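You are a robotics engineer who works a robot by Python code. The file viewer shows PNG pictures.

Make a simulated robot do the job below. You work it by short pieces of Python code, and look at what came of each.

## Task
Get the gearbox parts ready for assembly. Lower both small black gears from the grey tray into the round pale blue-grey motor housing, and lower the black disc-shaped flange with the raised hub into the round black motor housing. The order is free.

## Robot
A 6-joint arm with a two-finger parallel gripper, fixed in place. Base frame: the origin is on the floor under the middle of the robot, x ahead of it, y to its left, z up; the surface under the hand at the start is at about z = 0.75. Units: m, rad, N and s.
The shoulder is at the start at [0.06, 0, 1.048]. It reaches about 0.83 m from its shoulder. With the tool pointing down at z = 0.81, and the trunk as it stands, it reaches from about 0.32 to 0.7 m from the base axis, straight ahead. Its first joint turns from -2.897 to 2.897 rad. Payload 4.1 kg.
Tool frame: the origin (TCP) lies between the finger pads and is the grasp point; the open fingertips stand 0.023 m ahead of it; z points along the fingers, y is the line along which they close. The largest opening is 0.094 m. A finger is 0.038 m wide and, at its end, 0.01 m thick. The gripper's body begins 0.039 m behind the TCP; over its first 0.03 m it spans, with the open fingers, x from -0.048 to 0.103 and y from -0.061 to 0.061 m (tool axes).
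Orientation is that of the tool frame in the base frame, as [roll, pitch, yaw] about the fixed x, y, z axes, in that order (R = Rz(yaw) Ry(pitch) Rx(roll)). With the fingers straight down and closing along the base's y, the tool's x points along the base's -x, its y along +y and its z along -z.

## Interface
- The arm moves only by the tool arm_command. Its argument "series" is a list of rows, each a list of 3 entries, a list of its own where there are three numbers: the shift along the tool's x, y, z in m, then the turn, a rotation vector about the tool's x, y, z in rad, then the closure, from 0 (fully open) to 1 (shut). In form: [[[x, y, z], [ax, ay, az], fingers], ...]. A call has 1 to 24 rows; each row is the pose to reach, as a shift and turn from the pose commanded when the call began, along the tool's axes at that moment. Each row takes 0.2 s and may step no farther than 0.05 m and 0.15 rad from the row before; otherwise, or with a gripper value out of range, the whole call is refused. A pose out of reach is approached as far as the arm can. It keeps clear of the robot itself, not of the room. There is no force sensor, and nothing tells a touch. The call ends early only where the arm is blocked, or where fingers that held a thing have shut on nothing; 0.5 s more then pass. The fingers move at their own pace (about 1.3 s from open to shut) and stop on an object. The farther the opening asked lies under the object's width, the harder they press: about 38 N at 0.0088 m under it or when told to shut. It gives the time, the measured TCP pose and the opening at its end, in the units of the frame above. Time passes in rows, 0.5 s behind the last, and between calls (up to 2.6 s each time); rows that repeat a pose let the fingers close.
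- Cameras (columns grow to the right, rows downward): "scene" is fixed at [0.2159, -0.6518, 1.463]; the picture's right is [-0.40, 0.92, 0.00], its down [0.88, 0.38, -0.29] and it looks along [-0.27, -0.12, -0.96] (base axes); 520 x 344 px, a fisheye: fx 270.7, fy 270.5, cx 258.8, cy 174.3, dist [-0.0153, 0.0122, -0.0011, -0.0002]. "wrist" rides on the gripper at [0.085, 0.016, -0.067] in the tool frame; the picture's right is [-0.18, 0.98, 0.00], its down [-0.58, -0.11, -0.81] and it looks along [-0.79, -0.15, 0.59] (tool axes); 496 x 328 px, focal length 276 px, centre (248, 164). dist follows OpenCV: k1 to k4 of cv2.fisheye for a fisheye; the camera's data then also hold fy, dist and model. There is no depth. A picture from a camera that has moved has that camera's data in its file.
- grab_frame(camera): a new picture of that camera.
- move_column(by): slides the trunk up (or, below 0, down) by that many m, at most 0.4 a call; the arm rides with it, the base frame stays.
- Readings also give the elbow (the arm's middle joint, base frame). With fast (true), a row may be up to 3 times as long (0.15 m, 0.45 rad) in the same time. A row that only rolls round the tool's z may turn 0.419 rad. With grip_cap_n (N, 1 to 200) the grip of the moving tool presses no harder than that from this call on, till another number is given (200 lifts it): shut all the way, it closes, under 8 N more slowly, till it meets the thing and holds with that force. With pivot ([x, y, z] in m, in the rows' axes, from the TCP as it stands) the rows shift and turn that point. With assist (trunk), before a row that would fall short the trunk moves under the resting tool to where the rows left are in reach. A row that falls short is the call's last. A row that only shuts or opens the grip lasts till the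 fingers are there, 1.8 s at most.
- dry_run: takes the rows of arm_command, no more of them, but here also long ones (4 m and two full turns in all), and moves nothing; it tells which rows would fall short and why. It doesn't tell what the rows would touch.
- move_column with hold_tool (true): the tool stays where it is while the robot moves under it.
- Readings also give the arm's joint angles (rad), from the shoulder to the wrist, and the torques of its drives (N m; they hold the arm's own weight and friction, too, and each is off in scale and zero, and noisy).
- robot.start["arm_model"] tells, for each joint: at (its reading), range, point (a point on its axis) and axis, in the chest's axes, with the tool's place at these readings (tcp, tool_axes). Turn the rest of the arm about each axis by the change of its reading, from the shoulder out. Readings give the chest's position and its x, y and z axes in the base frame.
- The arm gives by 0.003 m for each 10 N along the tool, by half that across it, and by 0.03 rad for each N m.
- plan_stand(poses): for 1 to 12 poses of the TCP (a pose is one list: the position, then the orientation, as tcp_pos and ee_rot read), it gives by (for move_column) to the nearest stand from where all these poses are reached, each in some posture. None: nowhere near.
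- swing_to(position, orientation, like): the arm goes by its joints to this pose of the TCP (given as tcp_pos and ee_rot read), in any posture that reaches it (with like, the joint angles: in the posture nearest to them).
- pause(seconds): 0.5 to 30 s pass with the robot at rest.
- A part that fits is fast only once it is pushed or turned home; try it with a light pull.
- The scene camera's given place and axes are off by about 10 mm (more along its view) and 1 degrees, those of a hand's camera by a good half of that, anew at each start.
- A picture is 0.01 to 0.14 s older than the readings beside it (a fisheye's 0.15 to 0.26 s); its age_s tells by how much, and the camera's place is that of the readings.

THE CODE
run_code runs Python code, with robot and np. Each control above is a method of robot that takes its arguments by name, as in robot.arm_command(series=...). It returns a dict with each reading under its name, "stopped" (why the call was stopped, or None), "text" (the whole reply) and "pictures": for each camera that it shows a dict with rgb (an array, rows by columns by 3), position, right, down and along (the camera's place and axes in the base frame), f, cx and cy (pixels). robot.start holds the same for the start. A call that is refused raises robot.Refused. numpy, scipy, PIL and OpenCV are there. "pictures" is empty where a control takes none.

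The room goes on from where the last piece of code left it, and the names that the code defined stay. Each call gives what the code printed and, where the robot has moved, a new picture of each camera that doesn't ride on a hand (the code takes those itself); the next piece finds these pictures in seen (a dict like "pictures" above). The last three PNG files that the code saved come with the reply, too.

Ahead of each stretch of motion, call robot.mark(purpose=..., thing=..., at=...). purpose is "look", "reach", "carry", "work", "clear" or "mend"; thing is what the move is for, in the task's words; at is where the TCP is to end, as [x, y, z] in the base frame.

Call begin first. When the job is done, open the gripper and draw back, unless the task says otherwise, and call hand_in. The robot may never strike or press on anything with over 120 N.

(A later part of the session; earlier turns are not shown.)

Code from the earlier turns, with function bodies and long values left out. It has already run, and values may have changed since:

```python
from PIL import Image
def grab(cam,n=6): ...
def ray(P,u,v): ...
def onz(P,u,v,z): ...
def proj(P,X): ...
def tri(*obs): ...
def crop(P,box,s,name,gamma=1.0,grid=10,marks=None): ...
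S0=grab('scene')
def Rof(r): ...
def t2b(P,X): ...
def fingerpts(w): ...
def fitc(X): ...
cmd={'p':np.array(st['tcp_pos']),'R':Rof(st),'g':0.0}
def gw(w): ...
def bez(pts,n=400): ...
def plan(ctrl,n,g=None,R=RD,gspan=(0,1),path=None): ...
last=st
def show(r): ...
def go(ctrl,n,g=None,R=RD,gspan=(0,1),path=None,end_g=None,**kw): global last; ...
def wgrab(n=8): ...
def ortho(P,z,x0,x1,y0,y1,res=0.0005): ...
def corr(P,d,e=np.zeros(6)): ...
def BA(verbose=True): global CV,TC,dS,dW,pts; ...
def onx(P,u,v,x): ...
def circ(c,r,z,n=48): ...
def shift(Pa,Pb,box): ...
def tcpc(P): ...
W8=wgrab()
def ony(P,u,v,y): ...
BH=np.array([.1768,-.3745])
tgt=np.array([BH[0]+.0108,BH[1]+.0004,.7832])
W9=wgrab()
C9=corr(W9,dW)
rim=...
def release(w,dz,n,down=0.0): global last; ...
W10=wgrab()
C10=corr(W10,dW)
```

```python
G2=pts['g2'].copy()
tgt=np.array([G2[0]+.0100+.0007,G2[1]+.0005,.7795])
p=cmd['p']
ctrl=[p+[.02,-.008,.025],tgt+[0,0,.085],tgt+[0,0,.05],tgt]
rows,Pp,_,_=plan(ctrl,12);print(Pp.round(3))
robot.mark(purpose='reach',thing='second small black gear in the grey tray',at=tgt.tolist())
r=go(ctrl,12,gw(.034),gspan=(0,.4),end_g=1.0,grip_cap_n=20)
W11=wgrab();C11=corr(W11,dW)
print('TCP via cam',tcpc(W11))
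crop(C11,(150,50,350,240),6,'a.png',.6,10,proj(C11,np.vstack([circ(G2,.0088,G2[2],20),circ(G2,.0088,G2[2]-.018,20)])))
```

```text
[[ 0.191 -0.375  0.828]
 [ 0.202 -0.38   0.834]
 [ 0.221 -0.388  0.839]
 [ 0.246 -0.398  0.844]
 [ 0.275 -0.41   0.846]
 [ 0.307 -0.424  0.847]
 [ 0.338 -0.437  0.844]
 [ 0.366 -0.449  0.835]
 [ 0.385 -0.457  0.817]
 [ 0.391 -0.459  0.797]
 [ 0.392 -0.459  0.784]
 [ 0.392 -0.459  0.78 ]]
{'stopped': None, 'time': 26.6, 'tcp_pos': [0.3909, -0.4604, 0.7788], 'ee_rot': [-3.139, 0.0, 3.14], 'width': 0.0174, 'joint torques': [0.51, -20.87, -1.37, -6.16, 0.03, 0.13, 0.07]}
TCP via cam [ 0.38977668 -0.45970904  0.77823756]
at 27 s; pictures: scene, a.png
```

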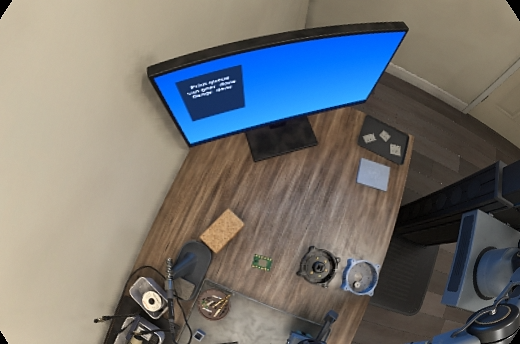

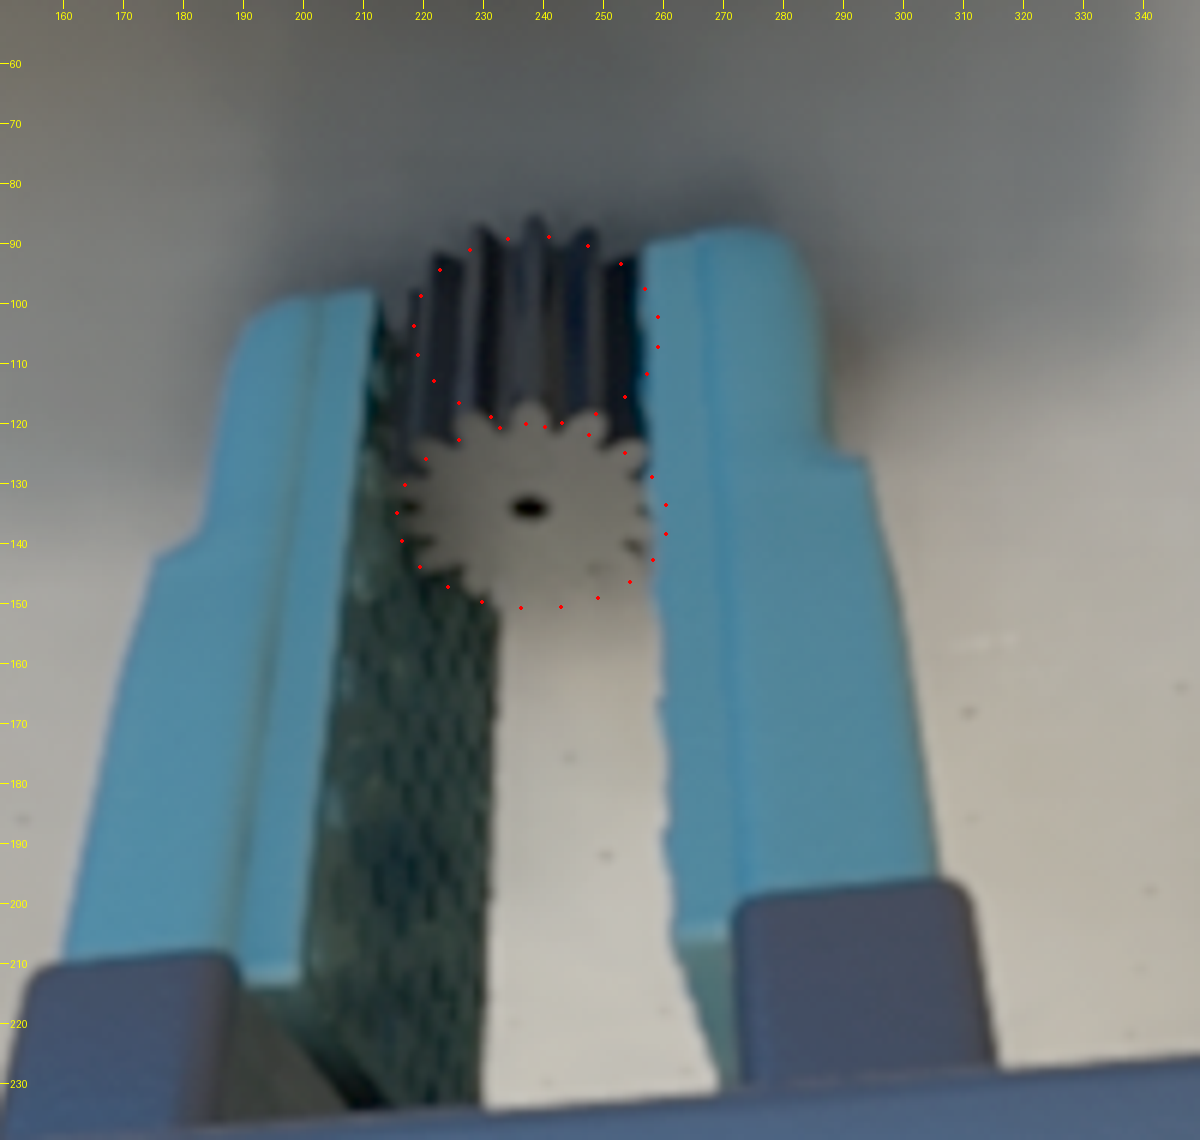

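```python
tgt=np.array([BH[0]-.0110,BH[1]+.0003,.826])
p=cmd['p']
ctrl=[p+[0,0,.085],tgt+[.028,-.01,.045],tgt]
robot.mark(purpose='carry',thing='second small black gear',at=tgt.tolist())
r=go(ctrl,12)
W12=wgrab();C12=corr(W12,dW)
print('TCP via cam',tcpc(W12),shift(W11,W12,(224,115,252,141)))
crop(C12,(100,0,400,240),5,'a.png',.7,10,proj(C12,np.vstack([circ(BH,.0425,.785),circ(BH,.012,.7525,20)])))
```

```text
{'stopped': None, 'time': 29.5, 'tcp_pos': [0.166, -0.3754, 0.8268], 'ee_rot': [-3.139, 0.0, 3.14], 'width': 0.0174, 'joint torques': [0.64, -13.87, -1.36, -4.58, -0.02, 0.15, 0.1]}
TCP via cam [ 0.16547668 -0.37450904  0.82833756] (array([0., 0.]), 0.96)
at 29 s; pictures: scene, a.png
```

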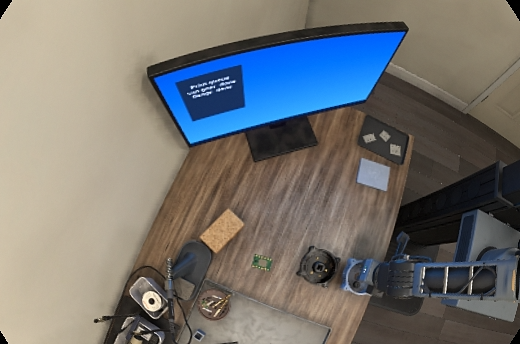

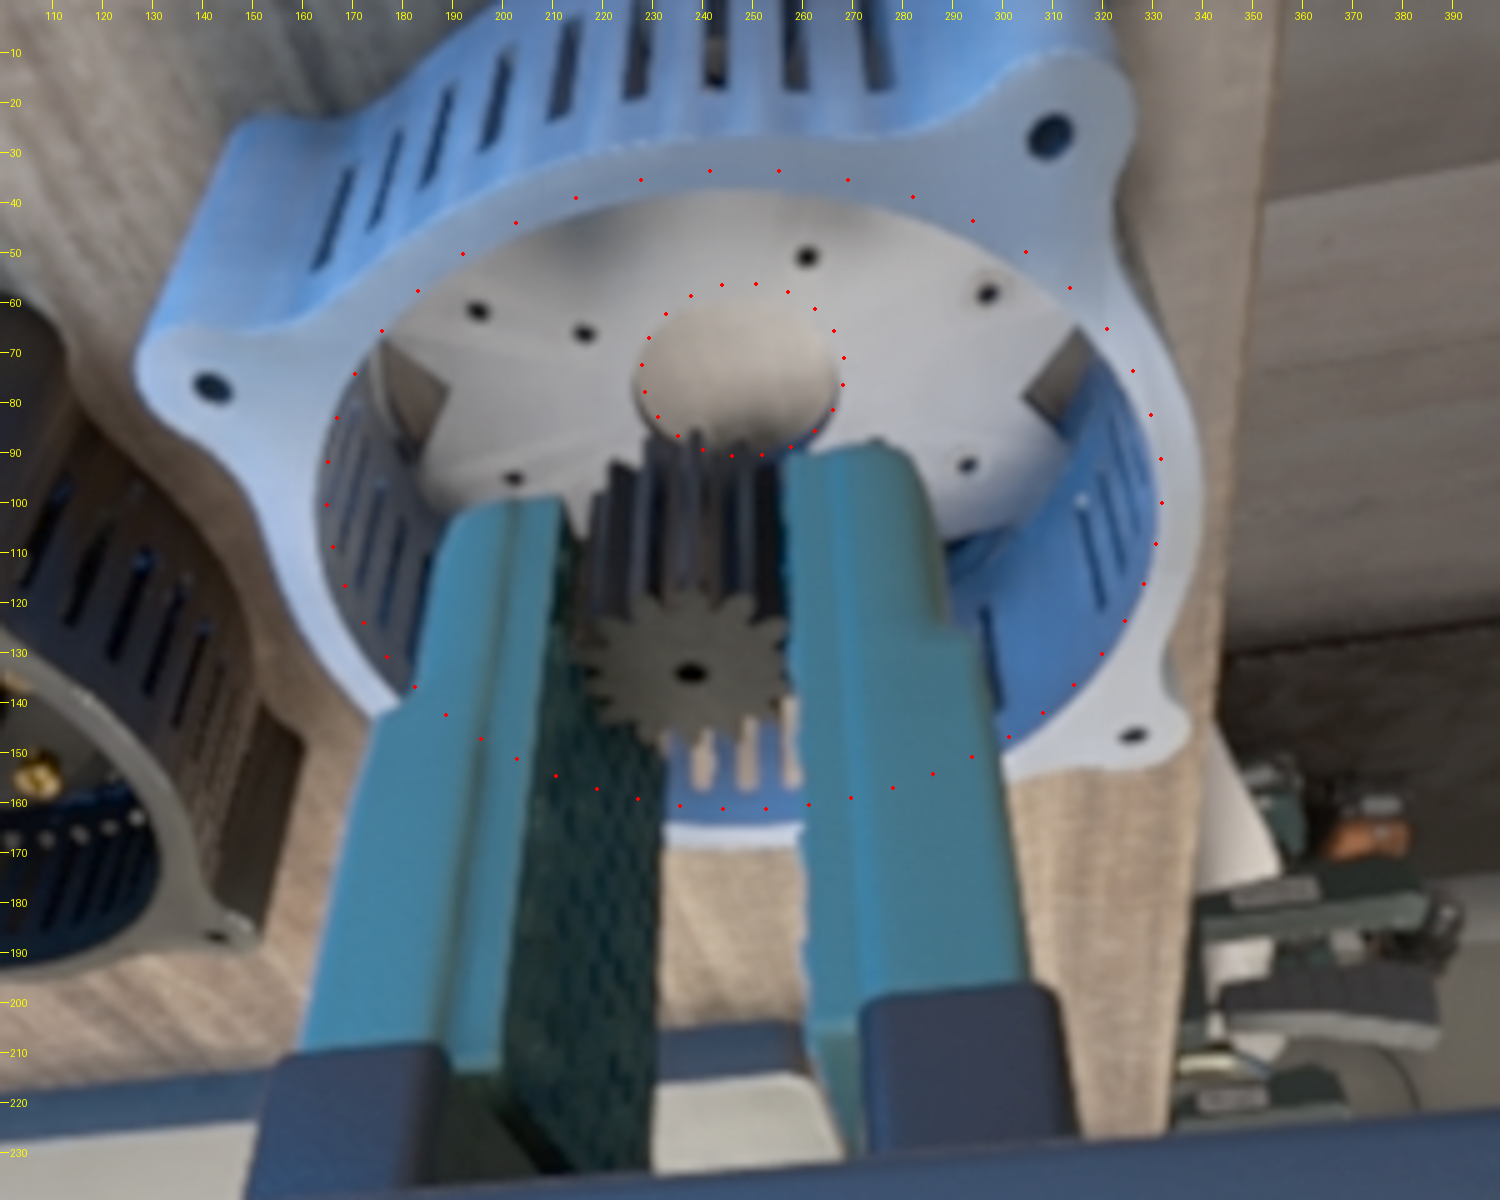

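```python
rim=[(246,37.3),(215,42),(190,54),(172,72),(162.5,100),(168,124),(179,140),(246,164.2),(301,150),(322,130),(331,101),(324,76),(304,53),(275,40.5)]
for z in(.040,.041,.042,.043): print('rim',z,fitc([onz(TC,*uv,z) for uv in rim]))
for z in(.072,.073,.074,.075,.076): print('floor',z,fitc([onz(TC,*uv,z) for uv in[(195,61.7),(202.2,95.2),(293,92.5),(297.2,58.3)]]))
for z in(.008,.009,.010): print(onz(TC,237.6,134.1,z))
```

```text
rim 0.04 (array([-0.0103, -0.0006]), np.float64(0.0421), np.float64(0.0002))
rim 0.041 (array([-0.0112, -0.0008]), np.float64(0.0425), np.float64(0.0002))
rim 0.042 (array([-0.0122, -0.0009]), np.float64(0.0429), np.float64(0.0002))
rim 0.043 (array([-0.0131, -0.0011]), np.float64(0.0433), np.float64(0.0002))
floor 0.072 (array([-0.0104, -0.0007]), np.float64(0.0304), np.float64(0.0))
floor 0.073 (array([-0.0112, -0.0008]), np.float64(0.0306), np.float64(0.0))
floor 0.074 (array([-0.0119, -0.0009]), np.float64(0.0308), np.float64(0.0))
floor 0.075 (array([-0.0126, -0.0011]), np.float64(0.0311), np.float64(0.0))
floor 0.076 (array([-0.0133, -0.0012]), np.float64(0.0313), np.float64(0.0))
[0.01124326 0.00009484 0.008     ]
[ 0.01018698 -0.00016609  0.009     ]
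[ 0.0091307  -0.00042703  0.01      ]
at 29 s; pictures: none, as the robot has not moved
```

```python
tgt=cmd['p']+[.0003,-.0007,-.0468]
robot.mark(purpose='carry',thing='second small black gear',at=tgt.tolist())
r=go([tgt+[0,0,.03],tgt],7)
W13=wgrab();C13=corr(W13,dW)
print('TCP via cam',tcpc(W13),shift(W12,W13,(224,115,252,141)))
crop(C13,(100,0,400,240),5,'a.png',.6,10,proj(TC,np.vstack([circ([-.0114,0],.0427,-.0053),circ([-.0114,0],.012,.027,20)])))
```

```text
{'stopped': None, 'time': 31.1, 'tcp_pos': [0.1658, -0.3755, 0.7797], 'ee_rot': [-3.139, -0.002, 3.138], 'width': 0.0174, 'joint torques': [0.65, -13.23, -1.32, -2.74, 0.02, -0.02, 0.02]}
TCP via cam [ 0.165812   -0.37647688  0.7794693 ] (array([4.75, 6.25]), 0.27)
at 31 s; pictures: scene, a.png
```

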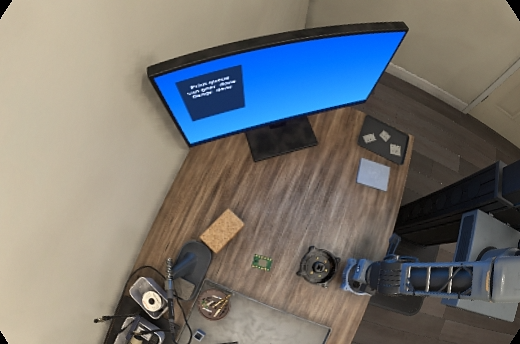

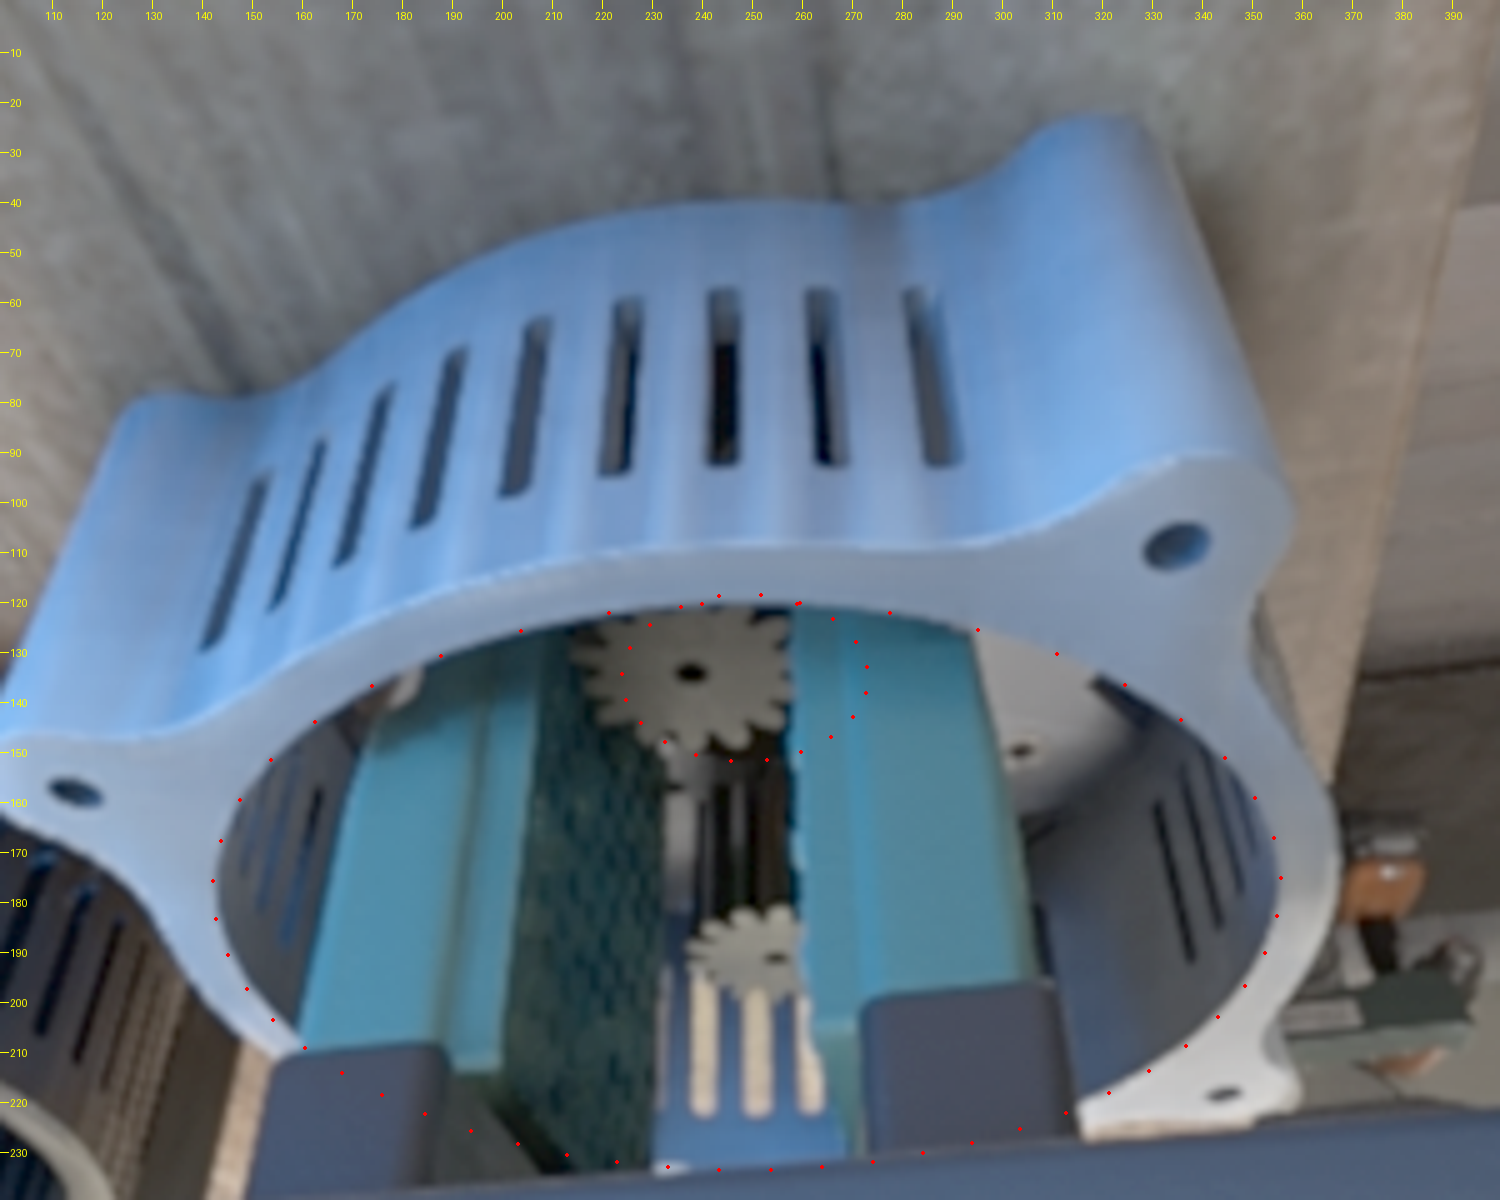

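```python
p=cmd['p'].copy();tgt=np.array([.105,-.378,.925])
cmd['g']=gw(.0245)
path=np.vstack([np.linspace(p,p+[0,0,.04],50),bez([p+[0,0,.04],p+[0,0,.10],tgt])[1:]])
rows,Pp,R,g=plan([],11,0.0,gspan=(.5,1),path=path)
print(np.c_[Pp,[x[2] for x in rows]].round(3))
rows=[[[0,0,0],[0,0,0],cmd['g']]]+rows
robot.mark(purpose='clear',thing='second small black gear',at=tgt.tolist())
r=robot.arm_command(series=rows);cmd.update(p=tgt,g=0.0);last=r;show(r)
W14=wgrab();S1=grab('scene')
crop(W14,(0,0,496,328),3,'a.png',.6,20)
a=np.hstack([S0['rgb'][190:344,240:400],S1['rgb'][190:344,240:400]])
Image.fromarray(a).resize((1600,770),Image.BICUBIC).save('b.png')
```

```text
[[ 0.166 -0.375  0.783  0.739]
 [ 0.166 -0.375  0.792  0.739]
 [ 0.166 -0.375  0.808  0.739]
 [ 0.166 -0.375  0.828  0.739]
 [ 0.162 -0.375  0.85   0.739]
 [ 0.153 -0.376  0.872  0.672]
 [ 0.14  -0.376  0.891  0.538]
 [ 0.127 -0.377  0.906  0.403]
 [ 0.115 -0.377  0.917  0.269]
 [ 0.108 -0.378  0.923  0.134]
 [ 0.105 -0.378  0.925  0.   ]]
{'stopped': None, 'time': 34.4, 'tcp_pos': [0.1053, -0.3797, 0.9258], 'ee_rot': [3.138, 0.0, -3.141], 'width': 0.0932, 'joint torques': [0.64, -12.61, -1.36, -5.83, -0.05, 0.22, 0.1]}
at 34 s; pictures: scene, a.png, b.png
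```

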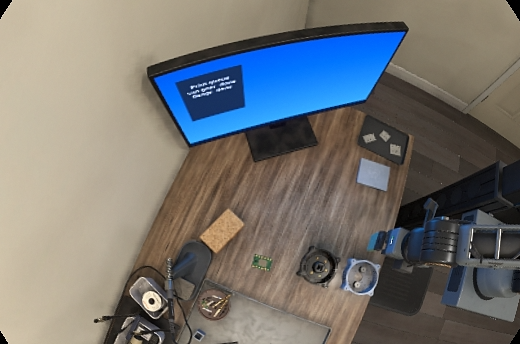

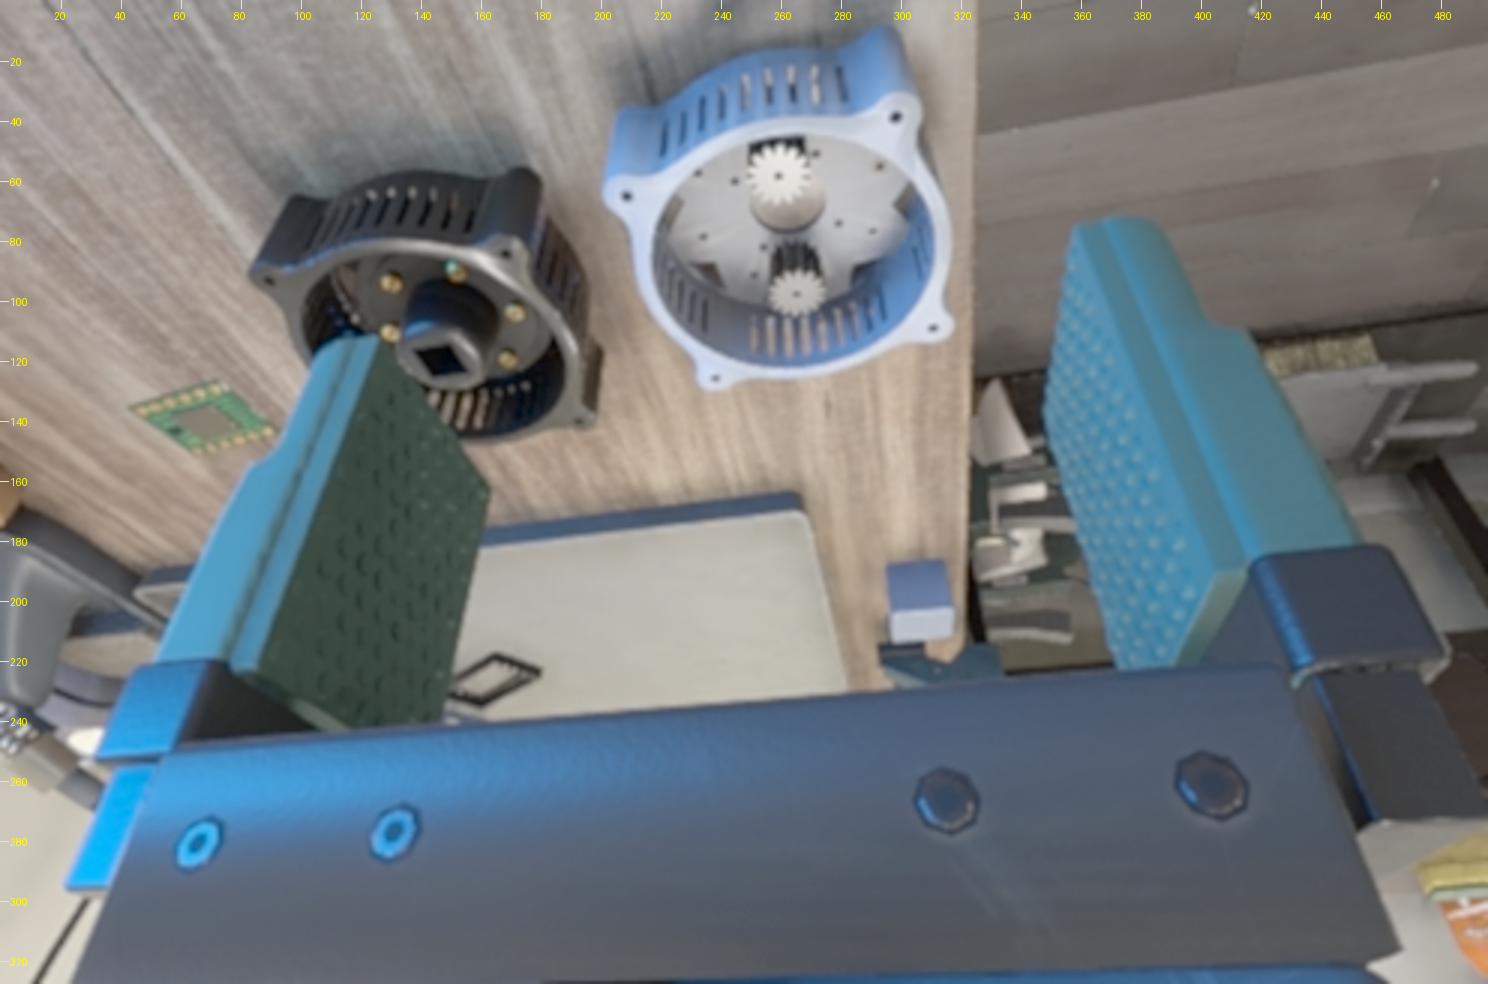

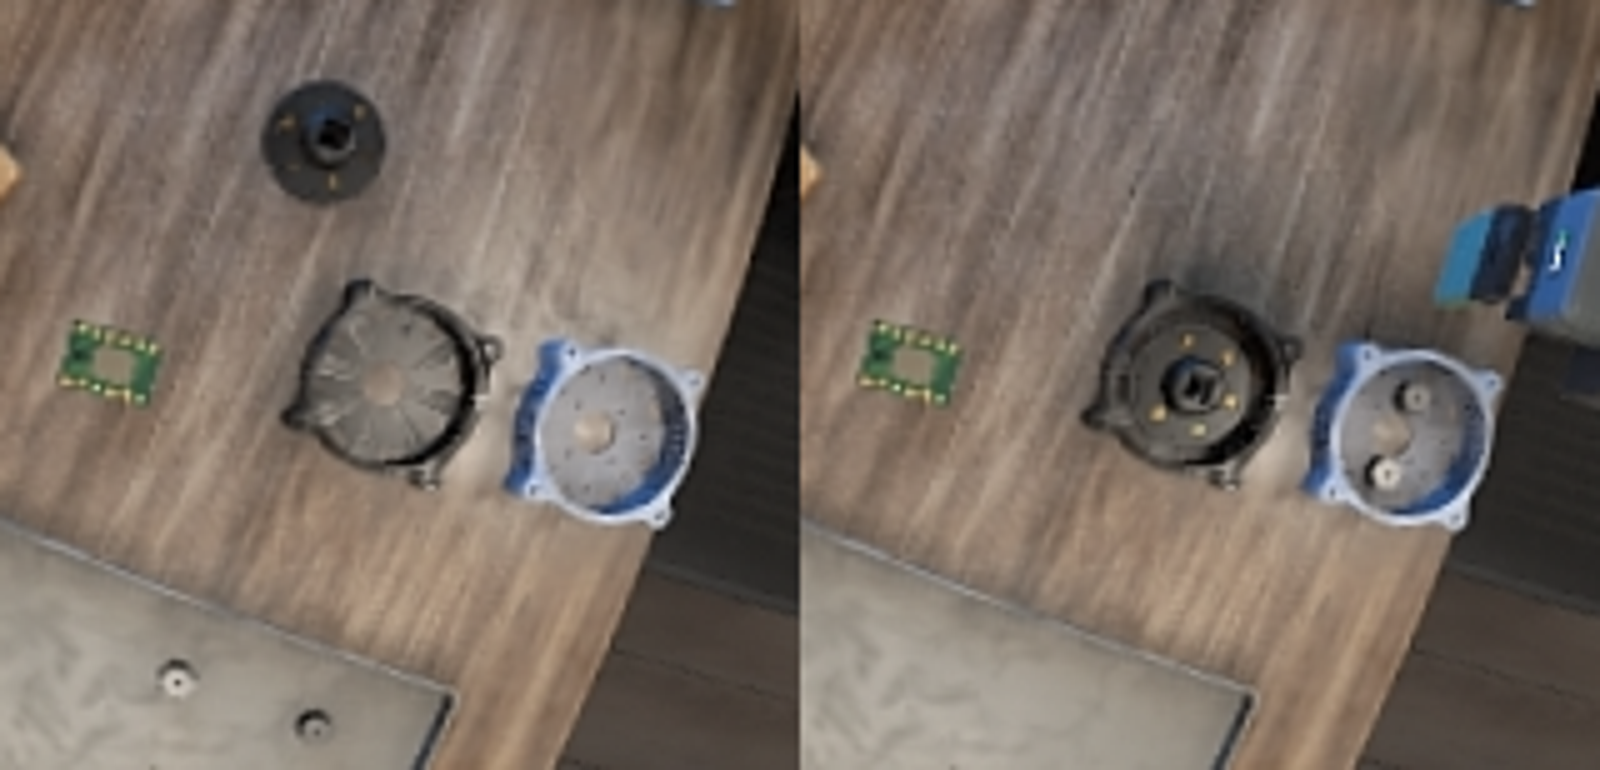

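Request:
hand_in()

```text
Handed in.
```

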